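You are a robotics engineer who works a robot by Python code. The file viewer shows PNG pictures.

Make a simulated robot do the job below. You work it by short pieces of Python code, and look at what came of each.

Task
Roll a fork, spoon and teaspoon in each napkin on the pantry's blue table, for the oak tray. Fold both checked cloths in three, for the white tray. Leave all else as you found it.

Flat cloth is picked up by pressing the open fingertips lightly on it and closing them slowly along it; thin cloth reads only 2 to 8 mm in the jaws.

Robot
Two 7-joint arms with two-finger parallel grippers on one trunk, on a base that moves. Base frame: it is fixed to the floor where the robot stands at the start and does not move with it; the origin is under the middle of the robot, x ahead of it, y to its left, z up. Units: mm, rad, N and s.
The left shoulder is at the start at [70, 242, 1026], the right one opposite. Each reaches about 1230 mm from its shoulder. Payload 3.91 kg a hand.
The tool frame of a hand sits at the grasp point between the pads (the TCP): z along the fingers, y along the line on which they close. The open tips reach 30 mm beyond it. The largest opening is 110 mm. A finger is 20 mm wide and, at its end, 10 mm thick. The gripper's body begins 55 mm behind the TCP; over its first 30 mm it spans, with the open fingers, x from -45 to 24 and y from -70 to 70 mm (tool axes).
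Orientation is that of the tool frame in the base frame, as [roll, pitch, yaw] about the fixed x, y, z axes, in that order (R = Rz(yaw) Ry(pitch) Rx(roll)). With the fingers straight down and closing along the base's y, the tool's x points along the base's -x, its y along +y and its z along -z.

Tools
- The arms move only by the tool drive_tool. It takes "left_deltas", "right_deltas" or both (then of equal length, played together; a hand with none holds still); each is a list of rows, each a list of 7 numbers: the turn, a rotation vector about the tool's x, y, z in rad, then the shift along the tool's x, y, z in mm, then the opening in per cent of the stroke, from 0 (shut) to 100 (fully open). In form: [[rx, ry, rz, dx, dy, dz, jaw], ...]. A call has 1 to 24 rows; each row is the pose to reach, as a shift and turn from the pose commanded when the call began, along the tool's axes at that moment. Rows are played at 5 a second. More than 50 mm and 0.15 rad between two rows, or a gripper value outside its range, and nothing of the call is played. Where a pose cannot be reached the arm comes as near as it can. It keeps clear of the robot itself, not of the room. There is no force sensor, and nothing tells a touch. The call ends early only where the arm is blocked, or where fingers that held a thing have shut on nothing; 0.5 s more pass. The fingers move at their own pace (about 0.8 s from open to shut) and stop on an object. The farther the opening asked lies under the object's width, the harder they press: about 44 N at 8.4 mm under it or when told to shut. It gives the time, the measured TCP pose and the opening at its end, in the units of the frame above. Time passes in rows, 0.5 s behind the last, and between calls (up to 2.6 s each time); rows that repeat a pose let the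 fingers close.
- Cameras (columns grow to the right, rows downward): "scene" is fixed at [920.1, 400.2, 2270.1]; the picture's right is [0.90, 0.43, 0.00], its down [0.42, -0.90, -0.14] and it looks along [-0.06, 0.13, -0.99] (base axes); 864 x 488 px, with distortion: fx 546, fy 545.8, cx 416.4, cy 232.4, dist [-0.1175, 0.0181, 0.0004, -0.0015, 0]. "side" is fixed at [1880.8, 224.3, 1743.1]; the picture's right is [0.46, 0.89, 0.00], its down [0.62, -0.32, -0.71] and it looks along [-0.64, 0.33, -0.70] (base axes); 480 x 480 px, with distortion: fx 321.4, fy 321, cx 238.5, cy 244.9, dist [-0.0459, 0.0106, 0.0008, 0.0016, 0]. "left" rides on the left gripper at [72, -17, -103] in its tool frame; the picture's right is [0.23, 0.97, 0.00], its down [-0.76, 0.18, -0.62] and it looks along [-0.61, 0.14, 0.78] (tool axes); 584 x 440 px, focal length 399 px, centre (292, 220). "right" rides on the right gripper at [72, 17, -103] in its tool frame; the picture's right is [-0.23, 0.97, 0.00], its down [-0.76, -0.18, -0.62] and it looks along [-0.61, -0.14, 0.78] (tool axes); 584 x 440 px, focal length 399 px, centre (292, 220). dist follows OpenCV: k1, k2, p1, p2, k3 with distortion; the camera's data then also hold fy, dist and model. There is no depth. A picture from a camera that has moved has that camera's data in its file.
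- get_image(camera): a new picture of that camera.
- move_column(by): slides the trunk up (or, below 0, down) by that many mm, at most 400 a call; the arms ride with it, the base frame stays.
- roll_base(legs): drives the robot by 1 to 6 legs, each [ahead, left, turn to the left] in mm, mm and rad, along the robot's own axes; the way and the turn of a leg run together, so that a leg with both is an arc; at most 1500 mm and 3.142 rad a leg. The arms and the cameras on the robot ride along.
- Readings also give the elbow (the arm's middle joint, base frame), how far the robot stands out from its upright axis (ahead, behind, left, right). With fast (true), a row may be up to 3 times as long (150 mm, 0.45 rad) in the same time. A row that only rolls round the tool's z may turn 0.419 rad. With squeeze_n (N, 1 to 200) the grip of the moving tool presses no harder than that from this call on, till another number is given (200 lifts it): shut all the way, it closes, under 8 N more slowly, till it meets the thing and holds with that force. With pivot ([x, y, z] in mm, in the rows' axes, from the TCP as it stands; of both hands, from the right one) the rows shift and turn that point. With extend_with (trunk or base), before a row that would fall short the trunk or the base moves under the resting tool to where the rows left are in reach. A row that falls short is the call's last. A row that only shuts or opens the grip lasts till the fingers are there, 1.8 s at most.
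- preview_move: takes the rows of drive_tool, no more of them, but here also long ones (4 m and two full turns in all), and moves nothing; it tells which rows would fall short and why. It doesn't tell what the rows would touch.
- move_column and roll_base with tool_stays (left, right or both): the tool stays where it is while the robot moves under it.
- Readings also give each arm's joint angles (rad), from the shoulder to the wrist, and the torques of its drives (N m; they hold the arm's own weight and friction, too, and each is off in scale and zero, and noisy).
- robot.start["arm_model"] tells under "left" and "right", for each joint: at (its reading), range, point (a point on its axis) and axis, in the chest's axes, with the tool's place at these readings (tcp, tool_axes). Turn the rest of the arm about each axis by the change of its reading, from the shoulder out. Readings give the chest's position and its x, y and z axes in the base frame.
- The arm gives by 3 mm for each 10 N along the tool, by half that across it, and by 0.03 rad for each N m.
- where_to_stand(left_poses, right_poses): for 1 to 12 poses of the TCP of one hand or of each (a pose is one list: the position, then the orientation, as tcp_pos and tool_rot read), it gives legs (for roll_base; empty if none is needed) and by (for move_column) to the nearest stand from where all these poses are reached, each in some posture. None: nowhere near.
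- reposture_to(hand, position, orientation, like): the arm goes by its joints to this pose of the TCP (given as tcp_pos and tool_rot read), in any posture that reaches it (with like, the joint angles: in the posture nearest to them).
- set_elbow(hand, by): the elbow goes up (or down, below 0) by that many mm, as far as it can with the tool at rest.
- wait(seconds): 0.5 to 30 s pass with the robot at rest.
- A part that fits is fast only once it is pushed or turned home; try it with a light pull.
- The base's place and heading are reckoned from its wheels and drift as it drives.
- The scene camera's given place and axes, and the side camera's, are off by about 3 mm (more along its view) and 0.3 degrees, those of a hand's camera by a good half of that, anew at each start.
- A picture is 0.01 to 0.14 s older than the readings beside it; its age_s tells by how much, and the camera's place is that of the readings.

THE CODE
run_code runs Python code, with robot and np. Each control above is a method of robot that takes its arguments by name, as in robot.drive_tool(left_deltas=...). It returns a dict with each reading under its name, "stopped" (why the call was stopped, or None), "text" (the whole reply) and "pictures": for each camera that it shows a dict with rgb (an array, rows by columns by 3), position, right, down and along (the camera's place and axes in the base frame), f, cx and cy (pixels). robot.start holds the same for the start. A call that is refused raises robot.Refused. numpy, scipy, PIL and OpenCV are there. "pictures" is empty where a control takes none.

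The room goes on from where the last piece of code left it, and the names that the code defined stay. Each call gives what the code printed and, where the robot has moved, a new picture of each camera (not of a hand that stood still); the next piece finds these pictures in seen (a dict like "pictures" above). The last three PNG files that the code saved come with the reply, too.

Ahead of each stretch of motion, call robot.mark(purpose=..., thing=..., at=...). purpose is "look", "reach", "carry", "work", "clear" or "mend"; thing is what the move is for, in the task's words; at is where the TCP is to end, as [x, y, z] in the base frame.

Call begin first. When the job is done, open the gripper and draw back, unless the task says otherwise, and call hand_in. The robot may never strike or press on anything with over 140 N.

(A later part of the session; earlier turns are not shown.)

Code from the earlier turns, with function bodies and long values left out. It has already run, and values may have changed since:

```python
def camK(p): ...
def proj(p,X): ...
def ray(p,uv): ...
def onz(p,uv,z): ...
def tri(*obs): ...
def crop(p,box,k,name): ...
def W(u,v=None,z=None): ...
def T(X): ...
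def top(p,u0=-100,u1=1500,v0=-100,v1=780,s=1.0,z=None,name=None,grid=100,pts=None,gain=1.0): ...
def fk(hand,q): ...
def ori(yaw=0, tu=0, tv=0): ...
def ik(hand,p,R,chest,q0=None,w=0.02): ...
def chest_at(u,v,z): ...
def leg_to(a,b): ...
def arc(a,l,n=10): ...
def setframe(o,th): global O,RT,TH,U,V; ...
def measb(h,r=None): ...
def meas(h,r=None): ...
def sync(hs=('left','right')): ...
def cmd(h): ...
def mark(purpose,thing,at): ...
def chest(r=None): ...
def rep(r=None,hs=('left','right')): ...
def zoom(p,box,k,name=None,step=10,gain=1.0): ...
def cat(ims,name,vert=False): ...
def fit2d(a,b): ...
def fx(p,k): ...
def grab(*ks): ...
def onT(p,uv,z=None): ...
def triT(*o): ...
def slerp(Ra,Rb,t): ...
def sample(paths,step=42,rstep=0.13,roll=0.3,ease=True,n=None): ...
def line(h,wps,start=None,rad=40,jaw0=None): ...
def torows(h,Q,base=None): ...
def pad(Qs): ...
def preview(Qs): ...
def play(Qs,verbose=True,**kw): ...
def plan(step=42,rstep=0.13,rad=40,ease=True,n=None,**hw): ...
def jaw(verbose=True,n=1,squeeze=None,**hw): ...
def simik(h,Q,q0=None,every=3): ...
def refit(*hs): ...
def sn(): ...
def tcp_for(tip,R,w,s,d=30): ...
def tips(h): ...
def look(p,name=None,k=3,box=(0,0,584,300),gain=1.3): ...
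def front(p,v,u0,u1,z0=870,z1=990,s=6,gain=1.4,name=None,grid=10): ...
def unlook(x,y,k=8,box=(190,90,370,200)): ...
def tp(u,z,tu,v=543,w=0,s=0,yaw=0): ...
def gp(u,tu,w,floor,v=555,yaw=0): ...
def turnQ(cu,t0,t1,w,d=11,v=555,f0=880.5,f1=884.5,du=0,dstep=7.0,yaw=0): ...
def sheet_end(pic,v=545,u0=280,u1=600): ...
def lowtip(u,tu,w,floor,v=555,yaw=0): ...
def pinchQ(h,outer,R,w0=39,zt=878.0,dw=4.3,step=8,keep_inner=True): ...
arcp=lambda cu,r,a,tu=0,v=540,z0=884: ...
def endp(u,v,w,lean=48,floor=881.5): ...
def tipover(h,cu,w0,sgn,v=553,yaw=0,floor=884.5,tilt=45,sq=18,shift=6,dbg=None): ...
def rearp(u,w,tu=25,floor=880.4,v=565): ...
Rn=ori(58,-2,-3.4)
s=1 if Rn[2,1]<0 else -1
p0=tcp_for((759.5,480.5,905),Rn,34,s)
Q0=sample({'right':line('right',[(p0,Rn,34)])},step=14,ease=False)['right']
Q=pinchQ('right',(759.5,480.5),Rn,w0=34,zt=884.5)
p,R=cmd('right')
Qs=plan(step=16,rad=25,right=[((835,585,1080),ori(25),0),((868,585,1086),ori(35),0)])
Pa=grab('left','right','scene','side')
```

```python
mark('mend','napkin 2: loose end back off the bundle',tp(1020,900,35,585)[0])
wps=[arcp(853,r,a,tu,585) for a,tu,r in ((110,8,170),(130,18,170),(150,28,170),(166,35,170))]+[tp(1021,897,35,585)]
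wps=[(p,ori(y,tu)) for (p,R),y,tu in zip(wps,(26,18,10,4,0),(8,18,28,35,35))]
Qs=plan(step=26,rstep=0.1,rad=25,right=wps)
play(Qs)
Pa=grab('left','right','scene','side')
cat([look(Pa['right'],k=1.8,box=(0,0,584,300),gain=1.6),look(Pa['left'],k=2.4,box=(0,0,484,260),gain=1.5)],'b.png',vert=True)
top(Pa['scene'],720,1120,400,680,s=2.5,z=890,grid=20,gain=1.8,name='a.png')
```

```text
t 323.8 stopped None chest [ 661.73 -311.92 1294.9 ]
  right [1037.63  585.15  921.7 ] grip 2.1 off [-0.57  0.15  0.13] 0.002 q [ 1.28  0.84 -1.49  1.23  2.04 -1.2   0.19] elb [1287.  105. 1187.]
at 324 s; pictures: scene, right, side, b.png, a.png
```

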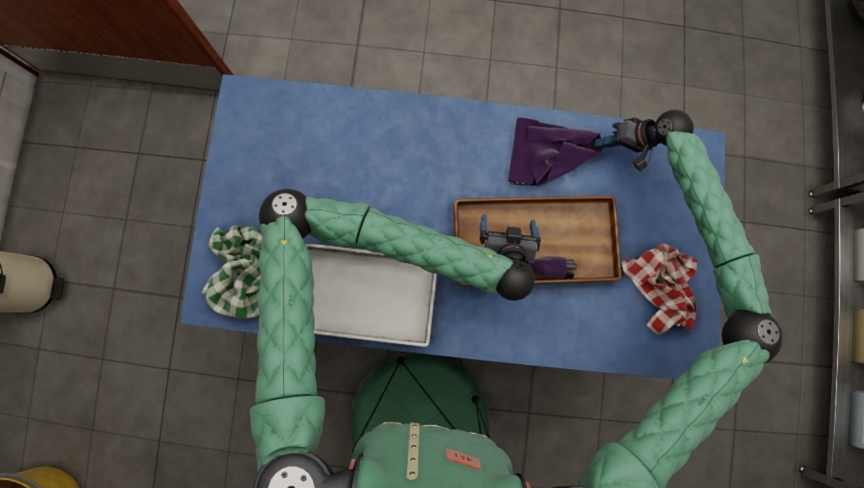

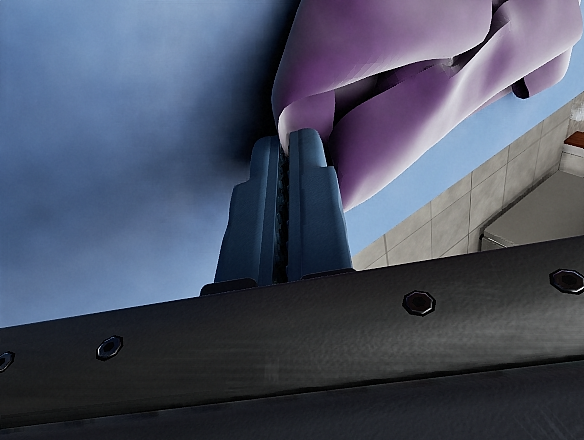

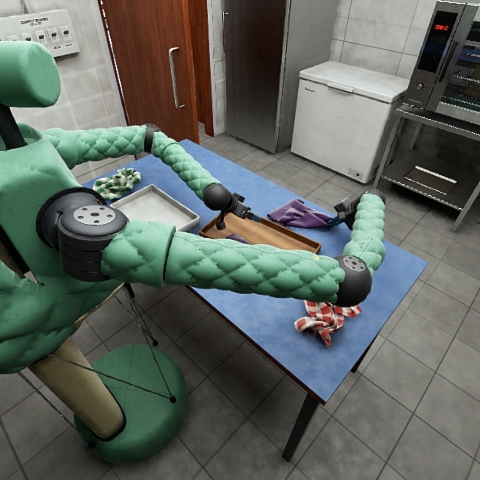

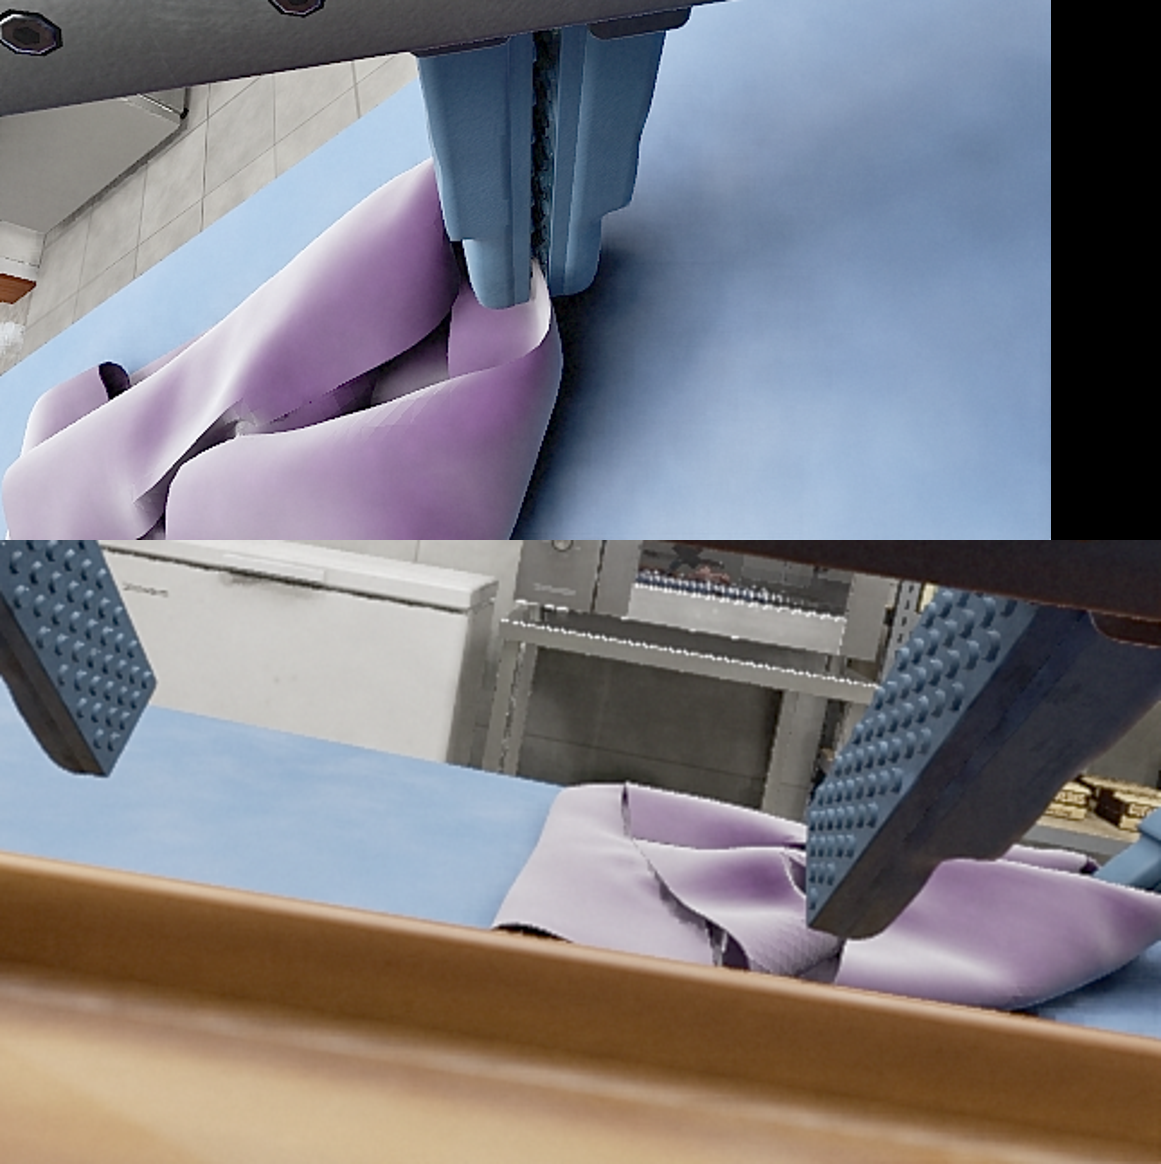

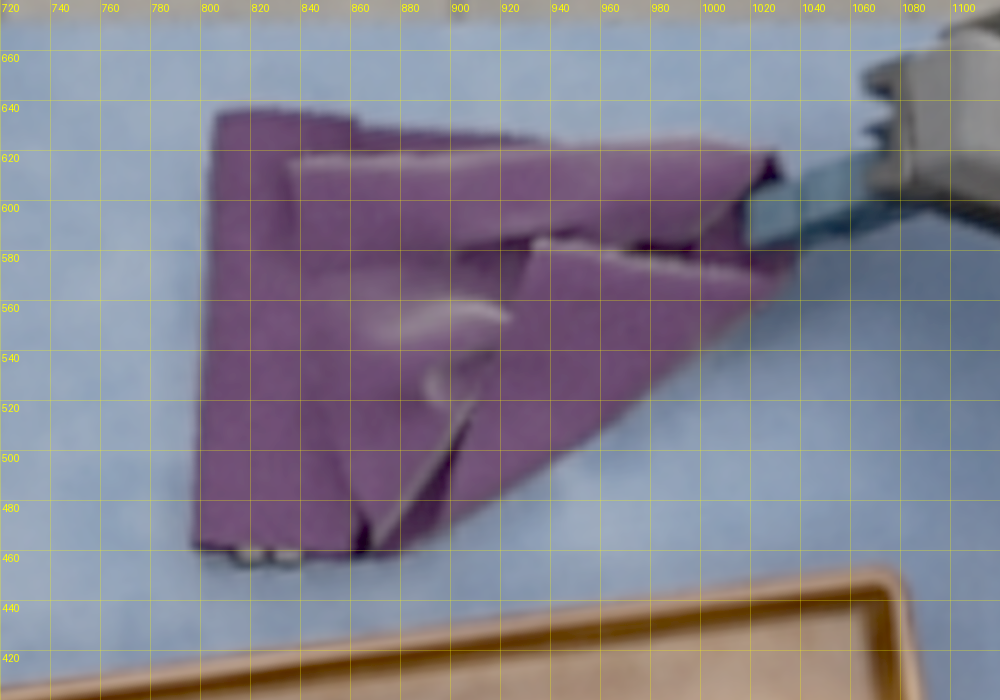

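```python
p,R=cmd('right')
play({'right':[(p,R,12),(p+[1,0,1],R,16)]},False)
mark('mend','napkin 2: corner of the lower layer',(945,575,925))
Qs=plan(step=30,rstep=0.2,rad=25,right=[(p+[18,0,30],R,20),((1010,580,990),ori(40,12),30),((950,572,985),ori(82),32)])
play(Qs); refit('right')
Pa=grab('left','right','scene','side')
cat([look(Pa['right'],k=1.8,box=(0,0,584,300),gain=1.4),look(Pa['left'],k=3,box=(0,0,350,200),gain=1.5)],'b.png',vert=True)
top(Pa['right'],780,1080,440,660,s=3.6,z=900,grid=20,gain=1.4,name='a.png')
```

```text
Traceback (most recent call last):
  File "code95", line 5, in <module>
    play(Qs); refit('right')
    ~~~~^^^^
Refused: row 3 steps farther than a row can; nothing moved
at 325 s; pictures: scene, right, side
```

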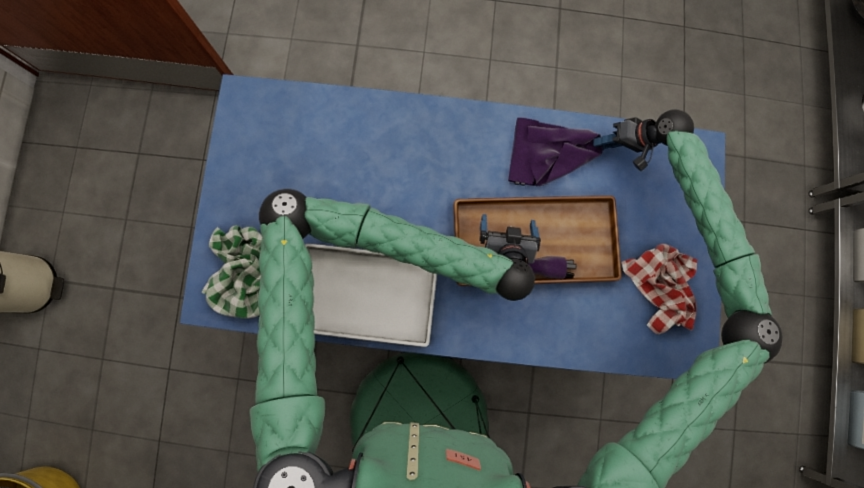

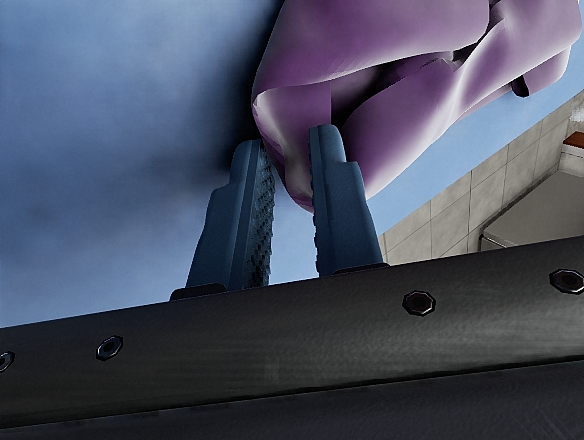

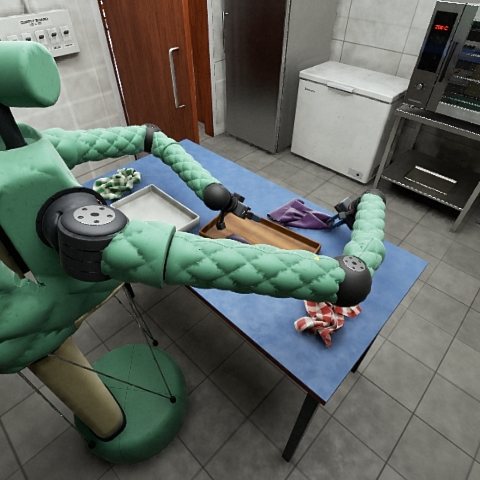

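```python
Qs=plan(step=30,rstep=0.14,rad=25,right=[(p+[18,0,30],R,20),((1010,580,990),ori(40,12),30),((950,572,985),ori(82),32)])
play(Qs); refit('right')
Pa=grab('left','right','scene','side')
cat([look(Pa['right'],k=1.8,box=(0,0,584,300),gain=1.4),look(Pa['left'],k=3,box=(0,0,350,200),gain=1.5)],'b.png',vert=True)
top(Pa['right'],780,1080,440,660,s=3.6,z=900,grid=20,gain=1.4,name='a.png')
```

```text
t 328.2 stopped None chest [ 660.79 -311.57 1293.5 ]
  right [949.28 572.69 985.4 ] grip 32.0 off [-0.72  0.69  0.4 ] 0.003 q [ 1.51  0.72 -1.68  1.45  1.54 -1.41 -0.72] elb [1239.  162. 1265.]
at 328 s; pictures: scene, right, side, b.png, a.png
```

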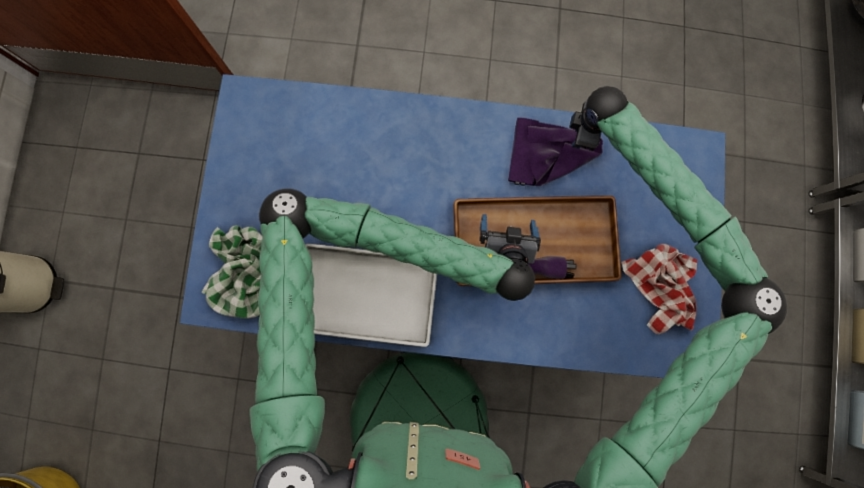

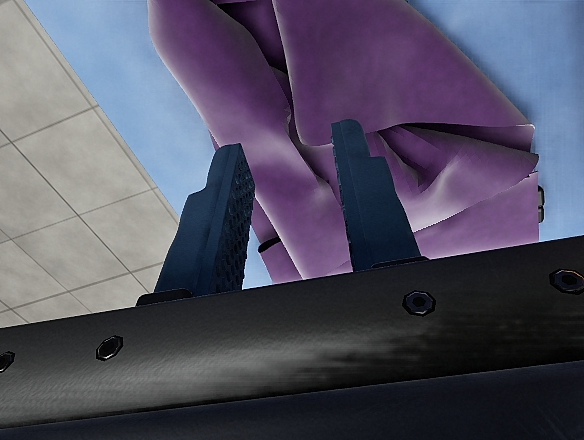

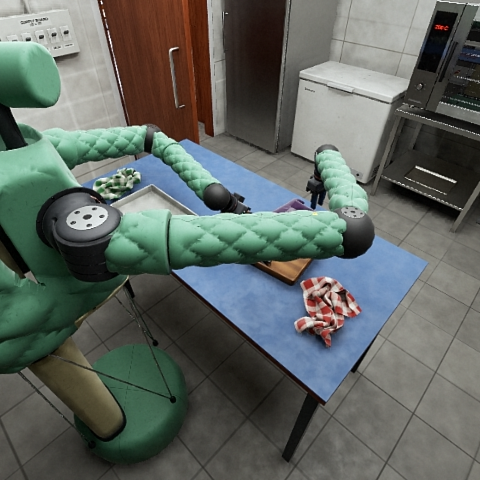

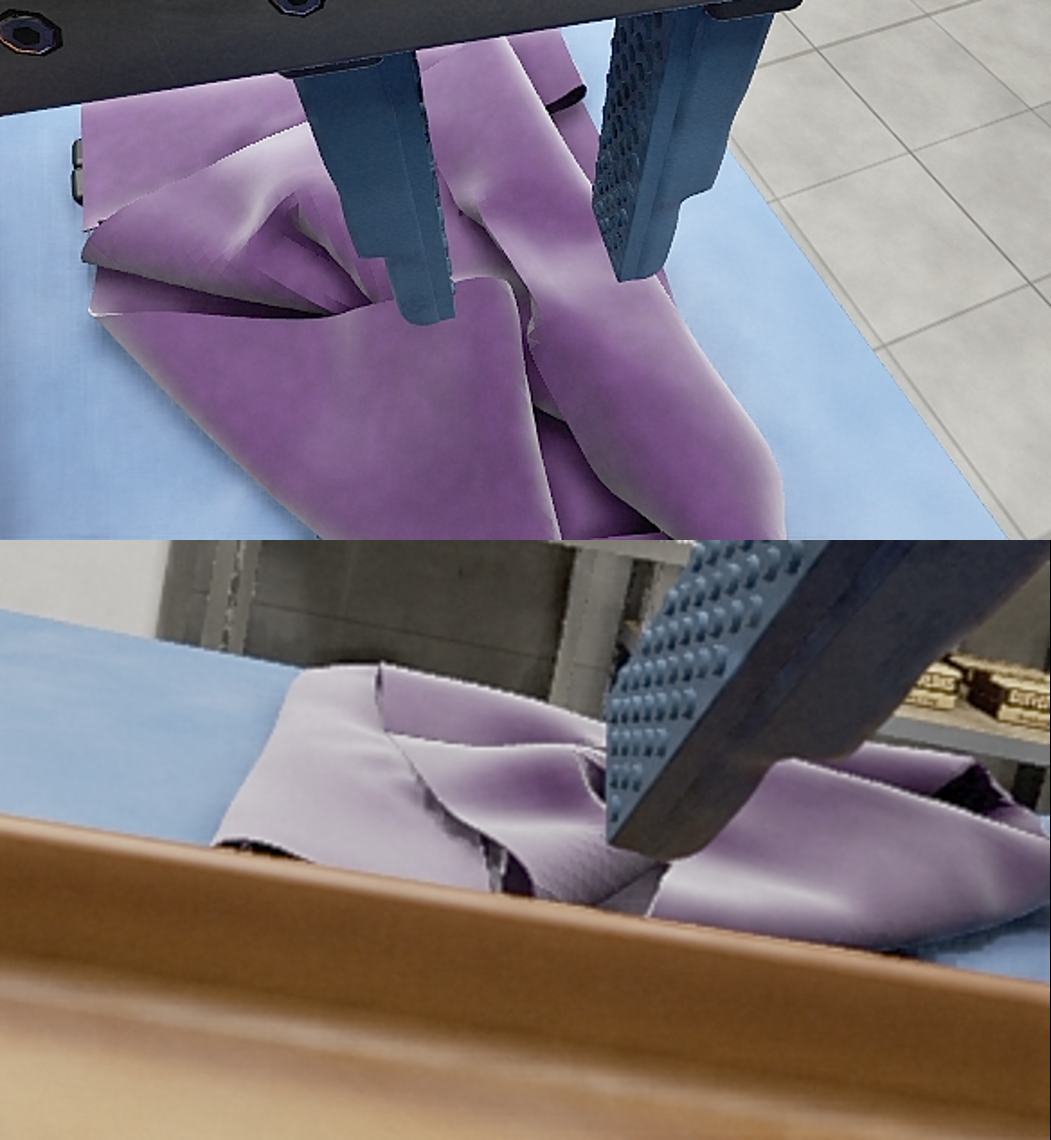

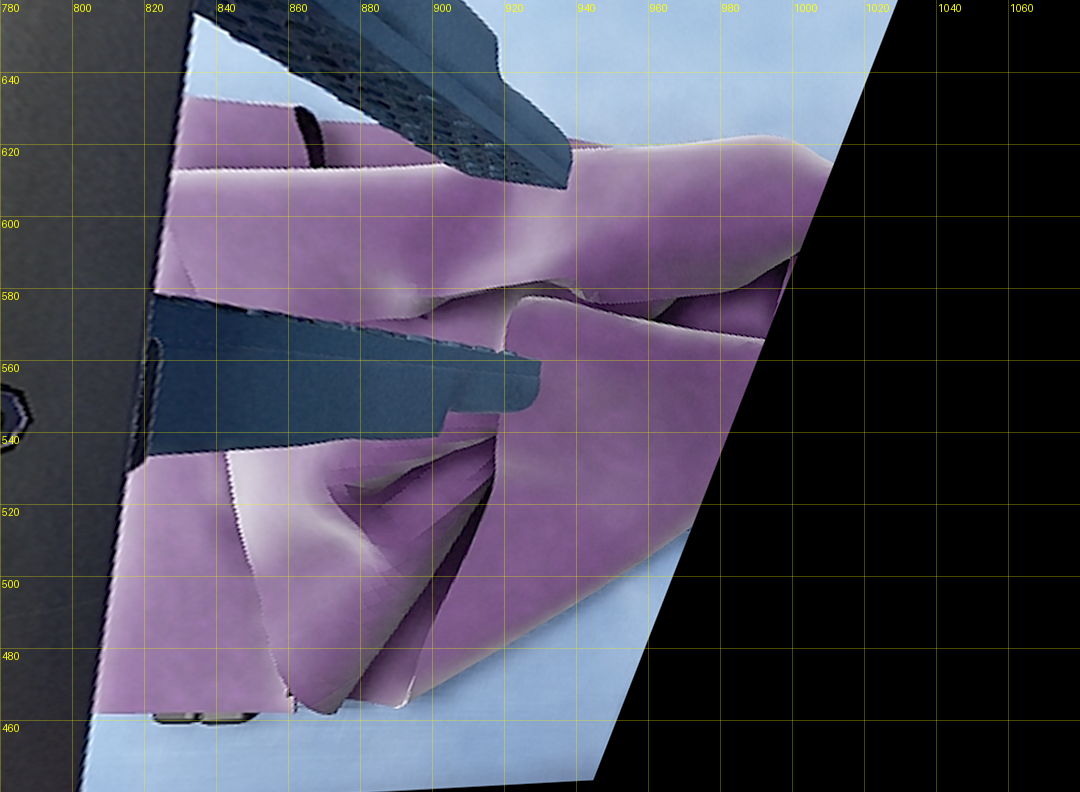

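```python
B,e=triT((Pa['left'],(86.7,126)),(Pa['right'],(303.4,144.4))); print(B,e)
cat([front(Pa['left'],570,880,1080,870,950,s=5,gain=1.5),top(Pa['right'],880,1080,500,640,s=5,z=905,grid=10,gain=1.8),top(Pa['scene'],880,1080,500,640,s=5,z=905,grid=10,gain=1.8)],'a.png',vert=True)
zoom(Pa['right'],(180,0,380,180),5,'b.png',gain=2.0)
```

```text
[942.11 569.11 914.49] [10.7, 10.7]
at 328 s; pictures: a.png, b.png
```

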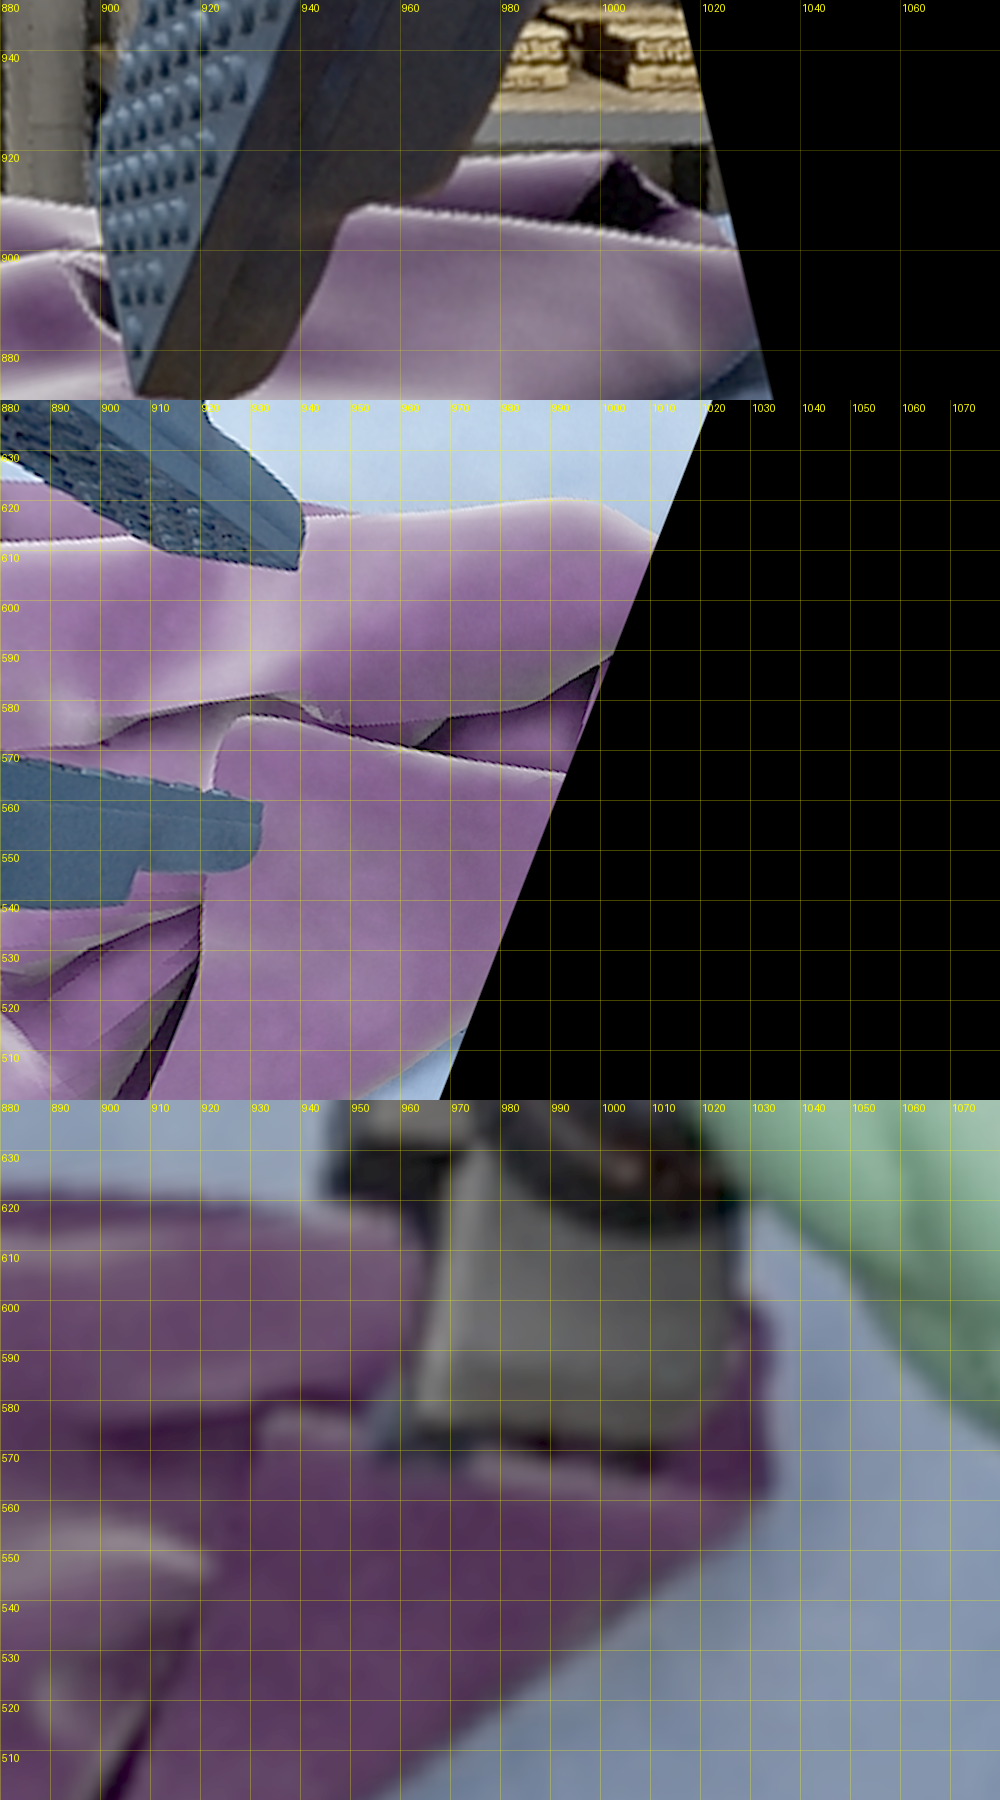

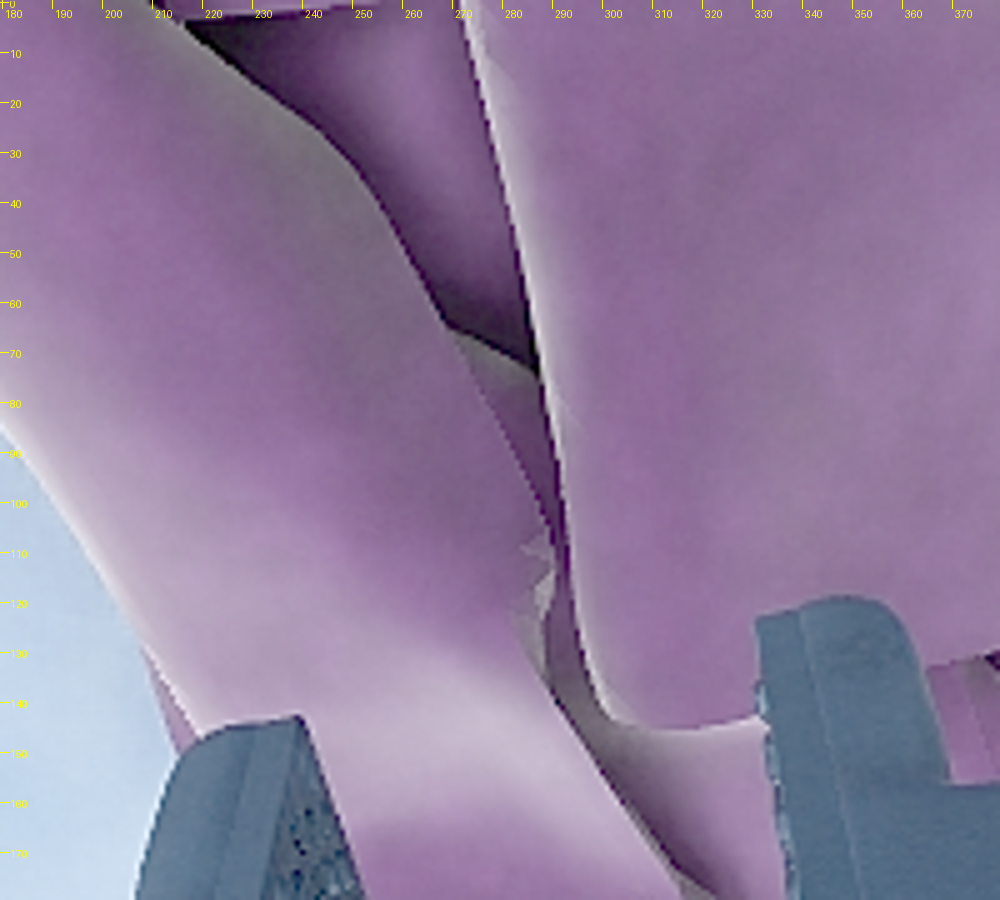

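```python
Rn=ori(82,0.5,4); s=1 if Rn[2,1]<0 else -1; print(s*Rn[:,1])
o=(980,569.5)
p0=tcp_for((*o,915),Rn,30,s)
Q0=sample({'right':line('right',[(p0,Rn,30)])},step=16,ease=False)['right']
play({'right':Q0},False)
Q=pinchQ('right',o,Rn,w0=30,zt=889.5)
play({'right':Q},squeeze_n=20); print(tips('right'))
p,R=cmd('right')
mark('mend','napkin 2: corner of the lower layer',p+[22,-18,38])
Qs=plan(step=12,rad=20,right=[(p+[8,-3,25],ori(74),0),(p+[22,-18,38],ori(62),0)])
play(Qs)
Pa=grab('left','right','scene','side')
cat([look(Pa['right'],k=1.8,box=(0,0,584,300),gain=1.4),look(Pa['left'],k=3,box=(0,0,350,200),gain=1.5)],'b.png',vert=True)
top(Pa['scene'],780,1120,420,680,s=3,z=895,grid=20,gain=1.8,name='a.png')
```

```text
[ 0.14  0.99 -0.07]
t 333.2 stopped None chest [ 660.94 -311.74 1294.6 ]
  right [976.98 549.1  920.3 ] grip 2.1 off [-0.04  0.51 -0.4 ] 0.005 q [ 1.44  0.75 -1.7   1.43  1.55 -1.38 -0.77] elb [1252.  149. 1236.]
(array([976.44, 545.89, 890.46]), array([976.73, 547.97, 890.3 ]))
t 334.9 stopped None chest [ 661.25 -312.06 1295.6 ]
  right [998.37 530.64 958.3 ] grip 2.1 off [-0.65  0.06 -0.4 ] 0.005 q [ 1.48  0.83 -1.69  1.55  1.5  -1.37 -0.38] elb [1285.  121. 1256.]
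at 335 s; pictures: scene, right, side, b.png, a.png
```

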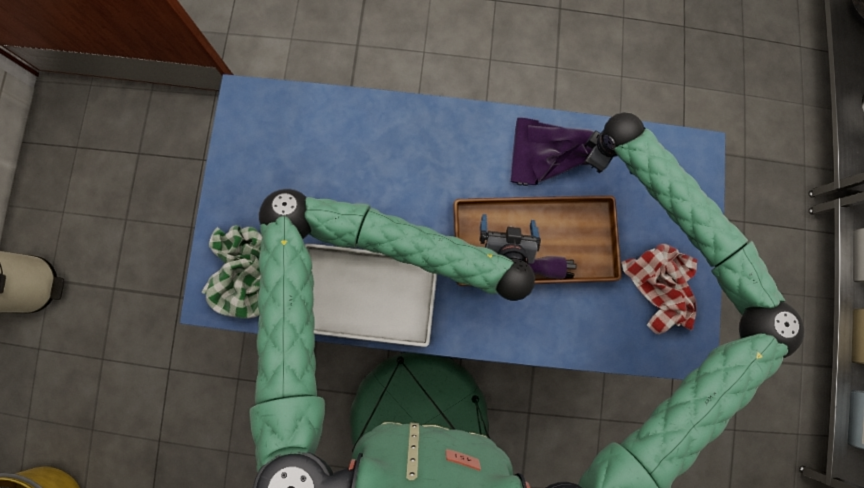

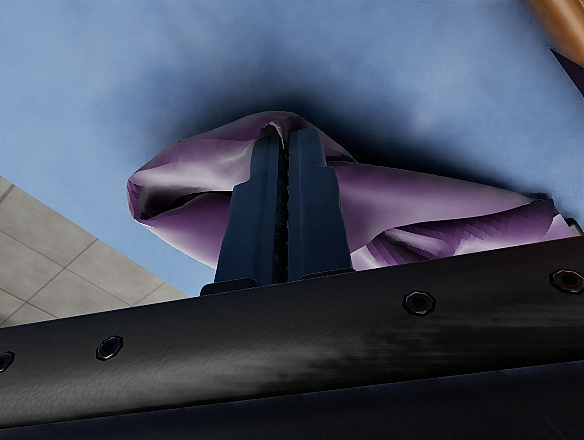

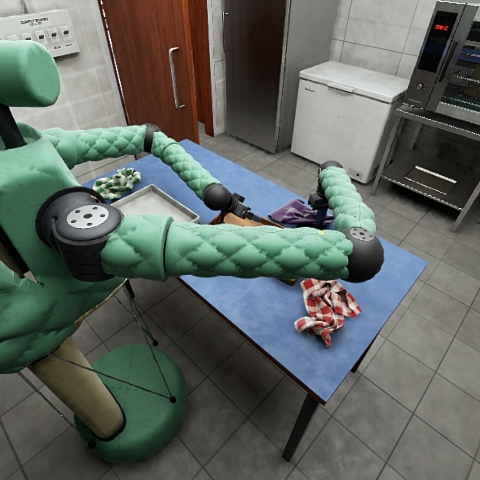

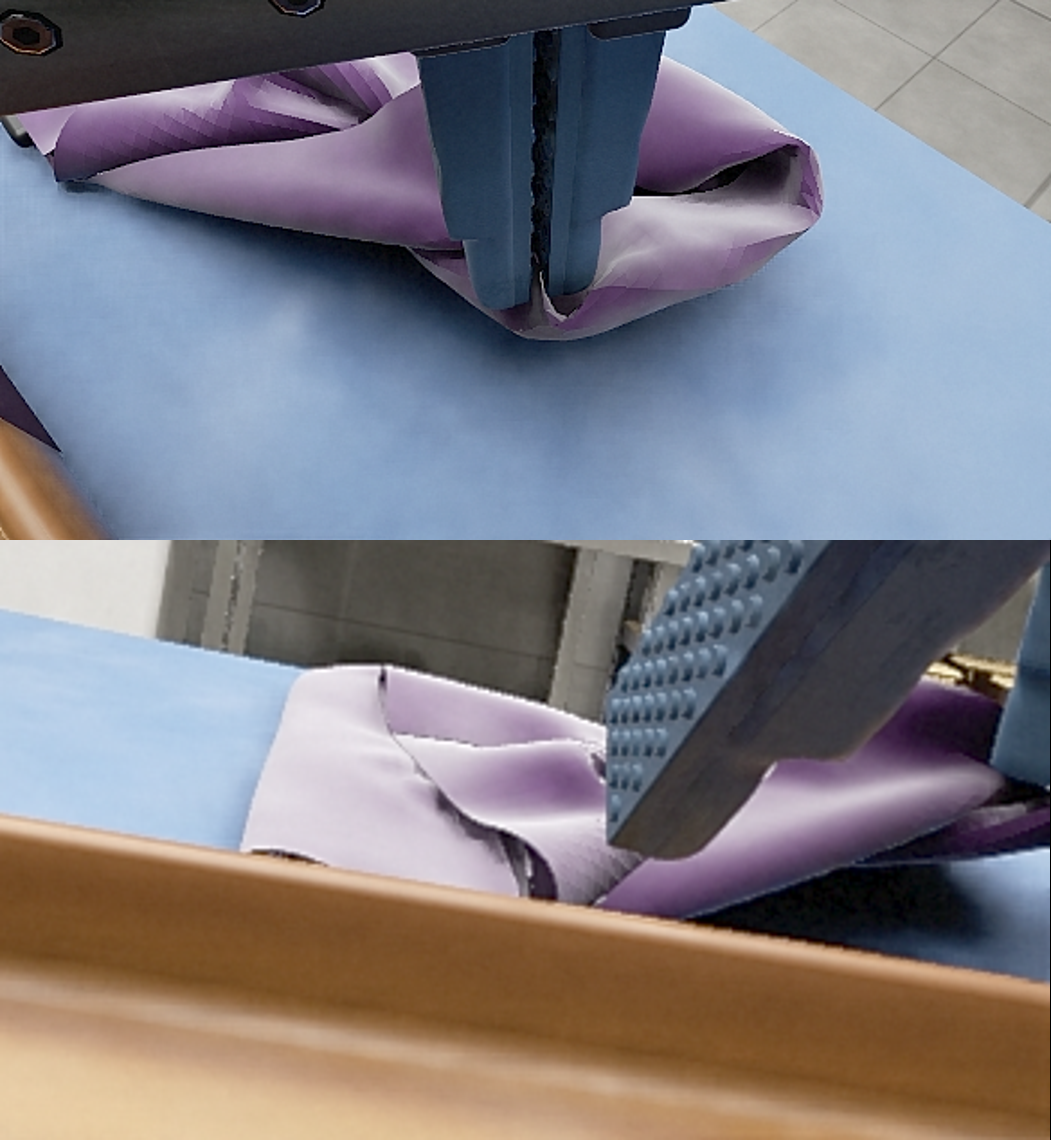

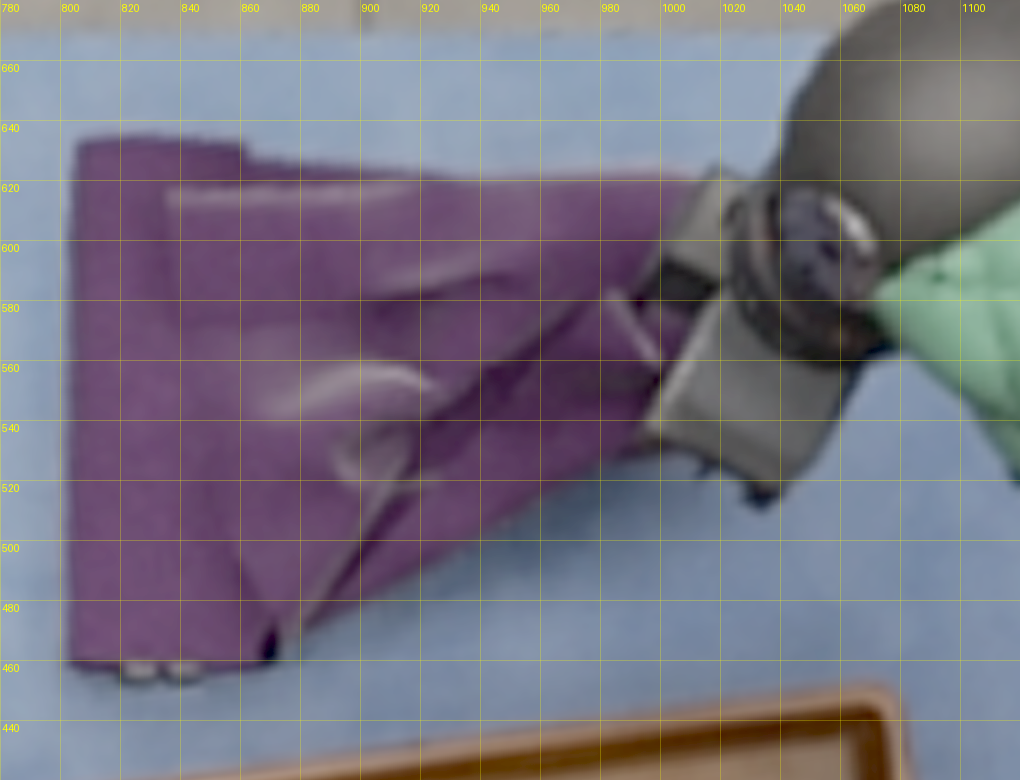

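```python
zoom(Pa['scene'],(505,105,625,195),9,'a.png',gain=2.2)
look(Pa['left'],'b.png',k=6,box=(0,60,180,180),gain=1.6)
```

```text
at 335 s; pictures: a.png, b.png
```

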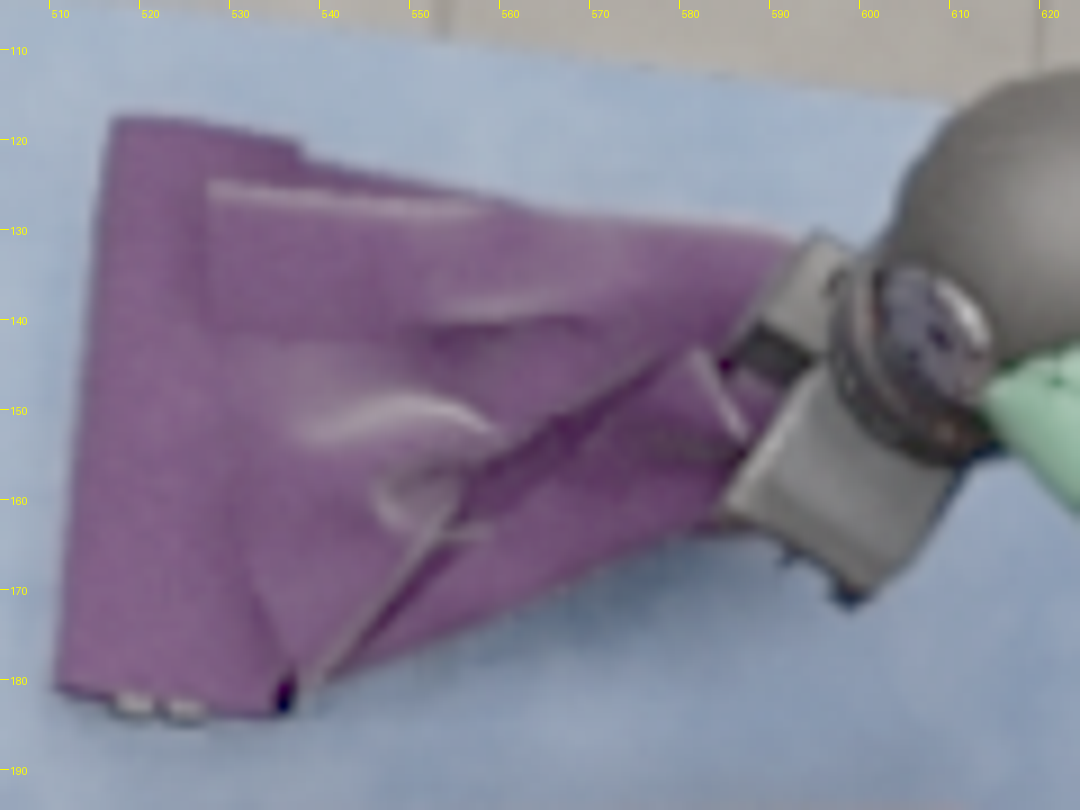

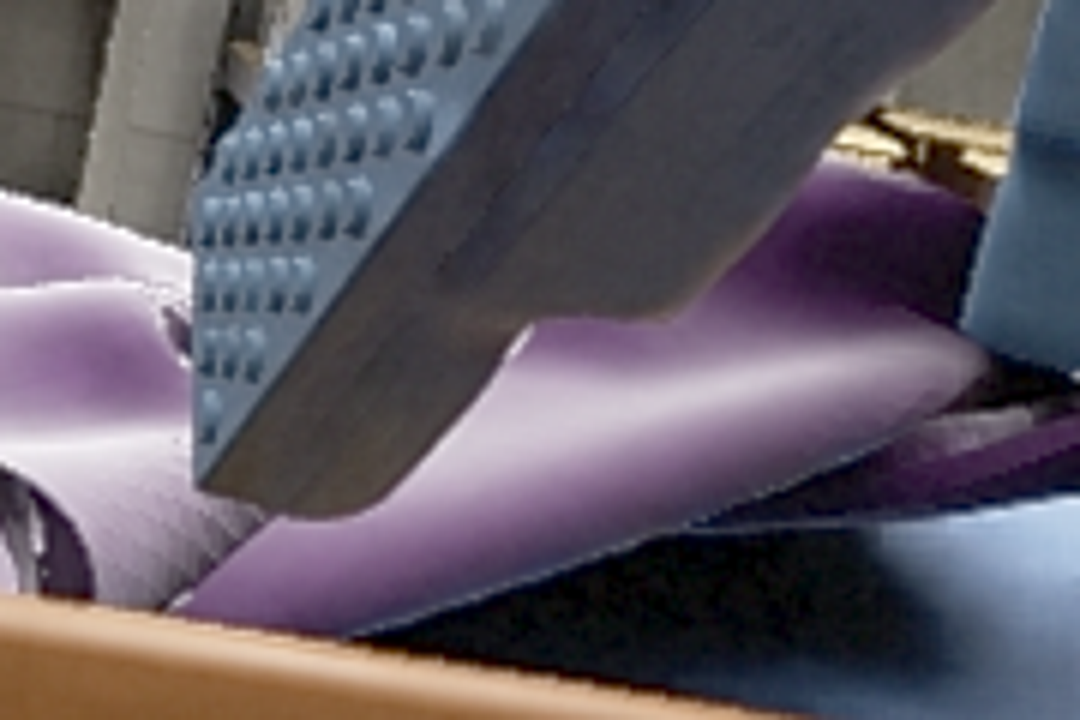

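```python
mark('mend','napkin 2: corner of the lower layer',(1010,490,918))
R2=ori(45,6,-10)
Qs=plan(step=12,rad=20,right=[((1003,505,945),ori(52,3,-5),0),(tcp_for((1008,490,887),R2,0,0),R2,0)])
p,R,j=Qs['right'][-1]
Qs['right']+=[(p+[0,0,1],R,12),(p+[0,0,3],R,24)]
play(Qs,False)
mark('mend','napkin 2: corner of the upper layer',(850,590,935))
Qs=plan(step=30,rstep=0.14,rad=30,right=[(p+[3,-6,45],R,28),((940,530,1000),ori(25,8),32),((890,560,1000),ori(10,12),32)])
play(Qs); refit('right')
Pa=grab('left','right','scene','side')
cat([look(Pa['right'],k=1.8,box=(0,0,584,300),gain=1.4),look(Pa['left'],k=3,box=(0,0,350,200),gain=1.5)],'b.png',vert=True)
cat([top(Pa['scene'],780,1120,420,680,s=3,z=895,grid=20,gain=1.8),top(Pa['right'],780,1120,420,680,s=3,z=898,grid=20,gain=1.5)],'a.png',vert=True)
```

```text
t 339.4 stopped None chest [ 660.57 -311.6  1294.2 ]
  right [890.05 560.45 999.6 ] grip 32.0 off [ 0.05  0.45 -0.4 ] 0.005 q [ 1.47  0.72 -1.6   1.49  1.65 -1.32  0.55] elb [1240.  161. 1250.]
at 339 s; pictures: scene, right, side, b.png, a.png
```

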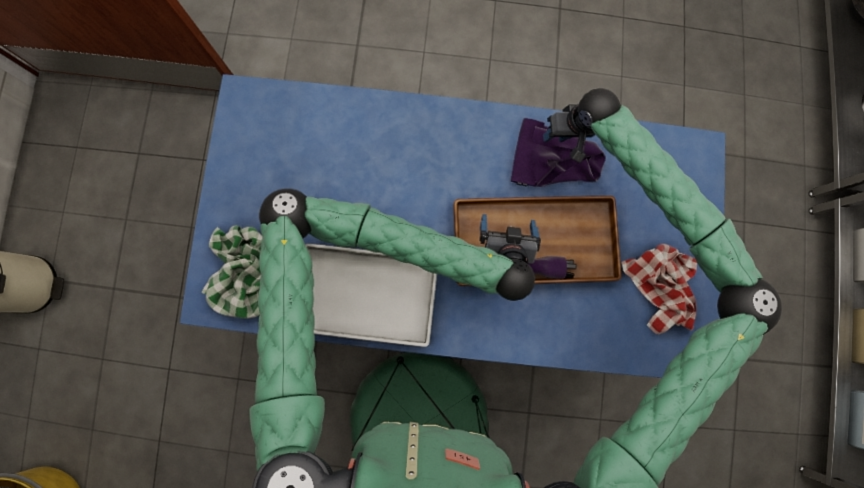

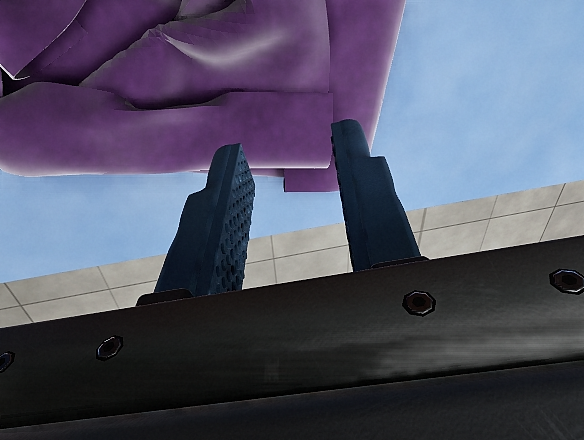

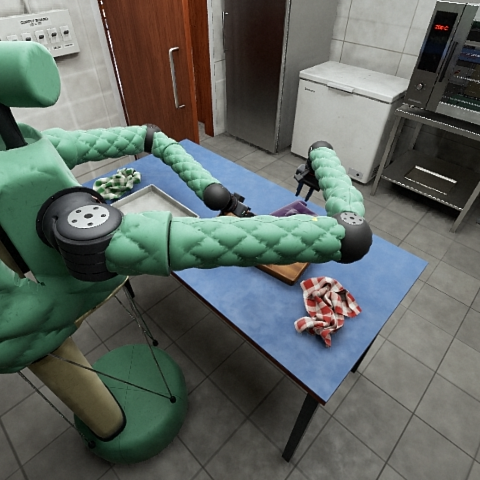

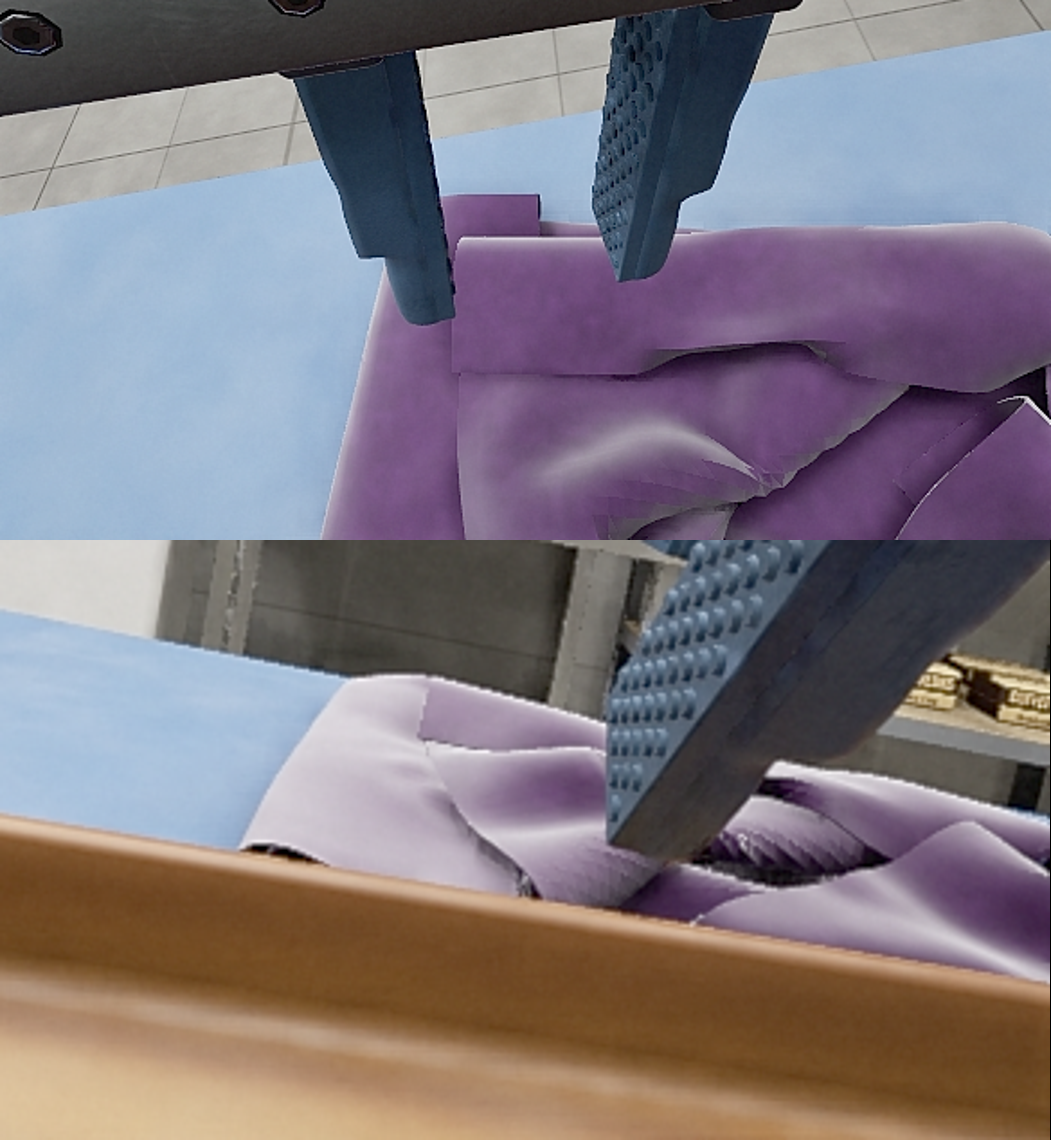

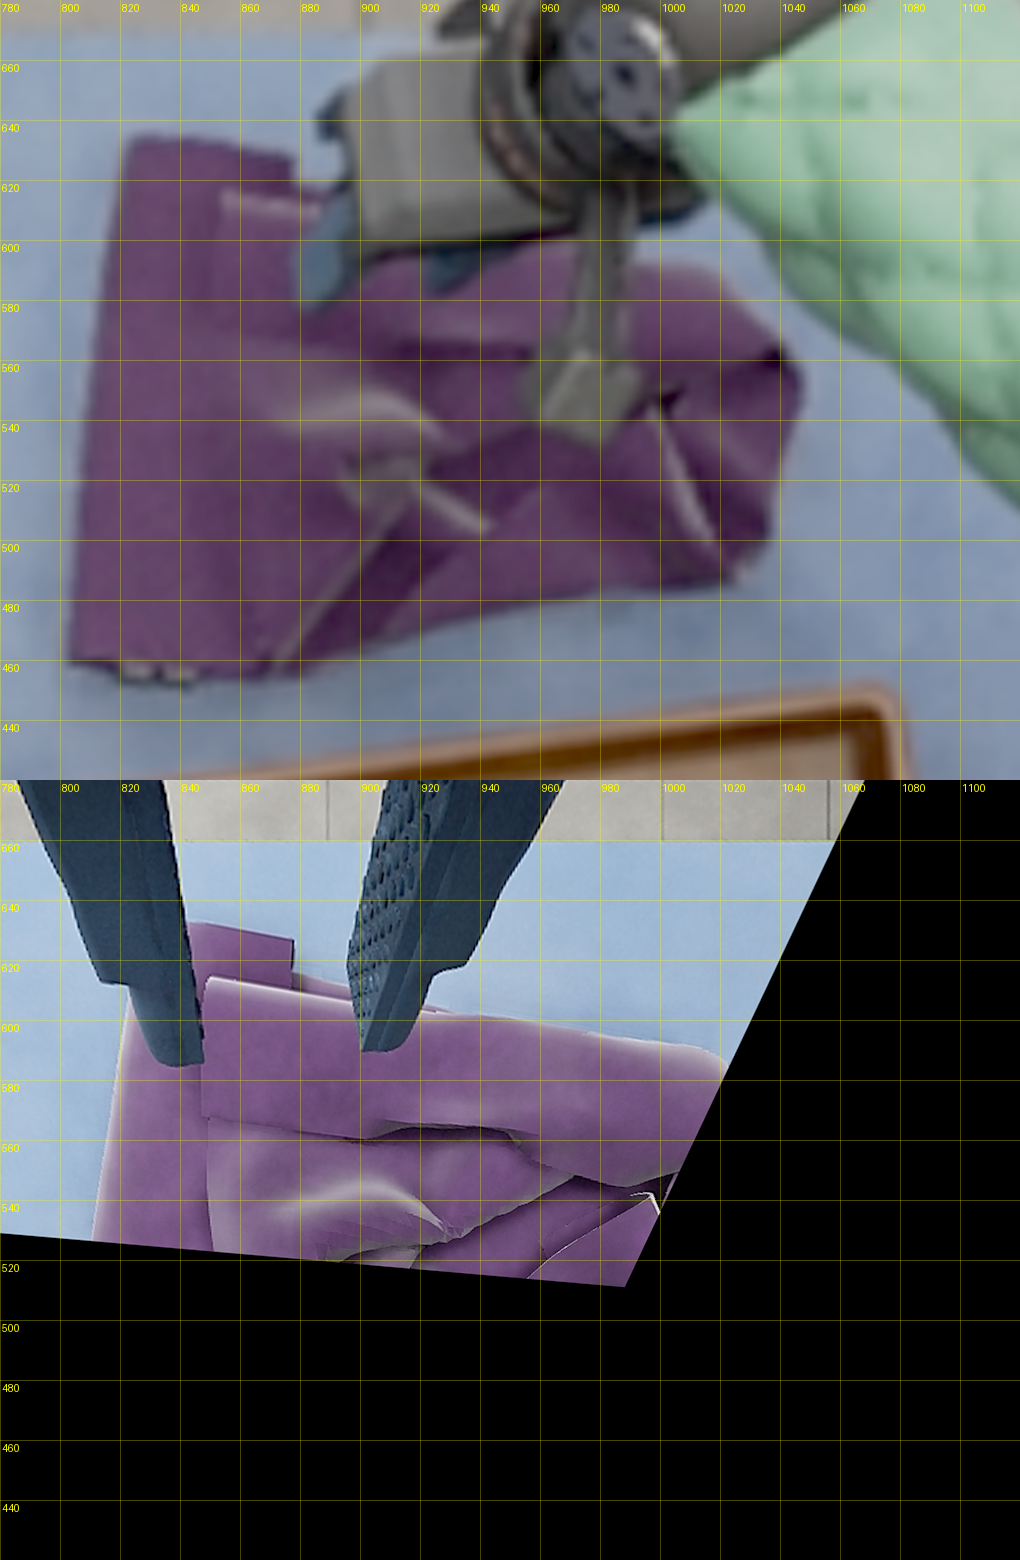

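```python
cat([front(Pa['left'],606,800,960,870,930,s=6,gain=1.2),top(Pa['right'],800,960,540,650,s=6,z=900,grid=10,gain=1.4)],'a.png',vert=True)
cat([zoom(Pa['left'],(130,100,260,170),8,gain=1.2),zoom(Pa['right'],(230,80,360,200),8,gain=1.5)],'b.png',vert=True)
```

```text
at 339 s; pictures: a.png, b.png
```

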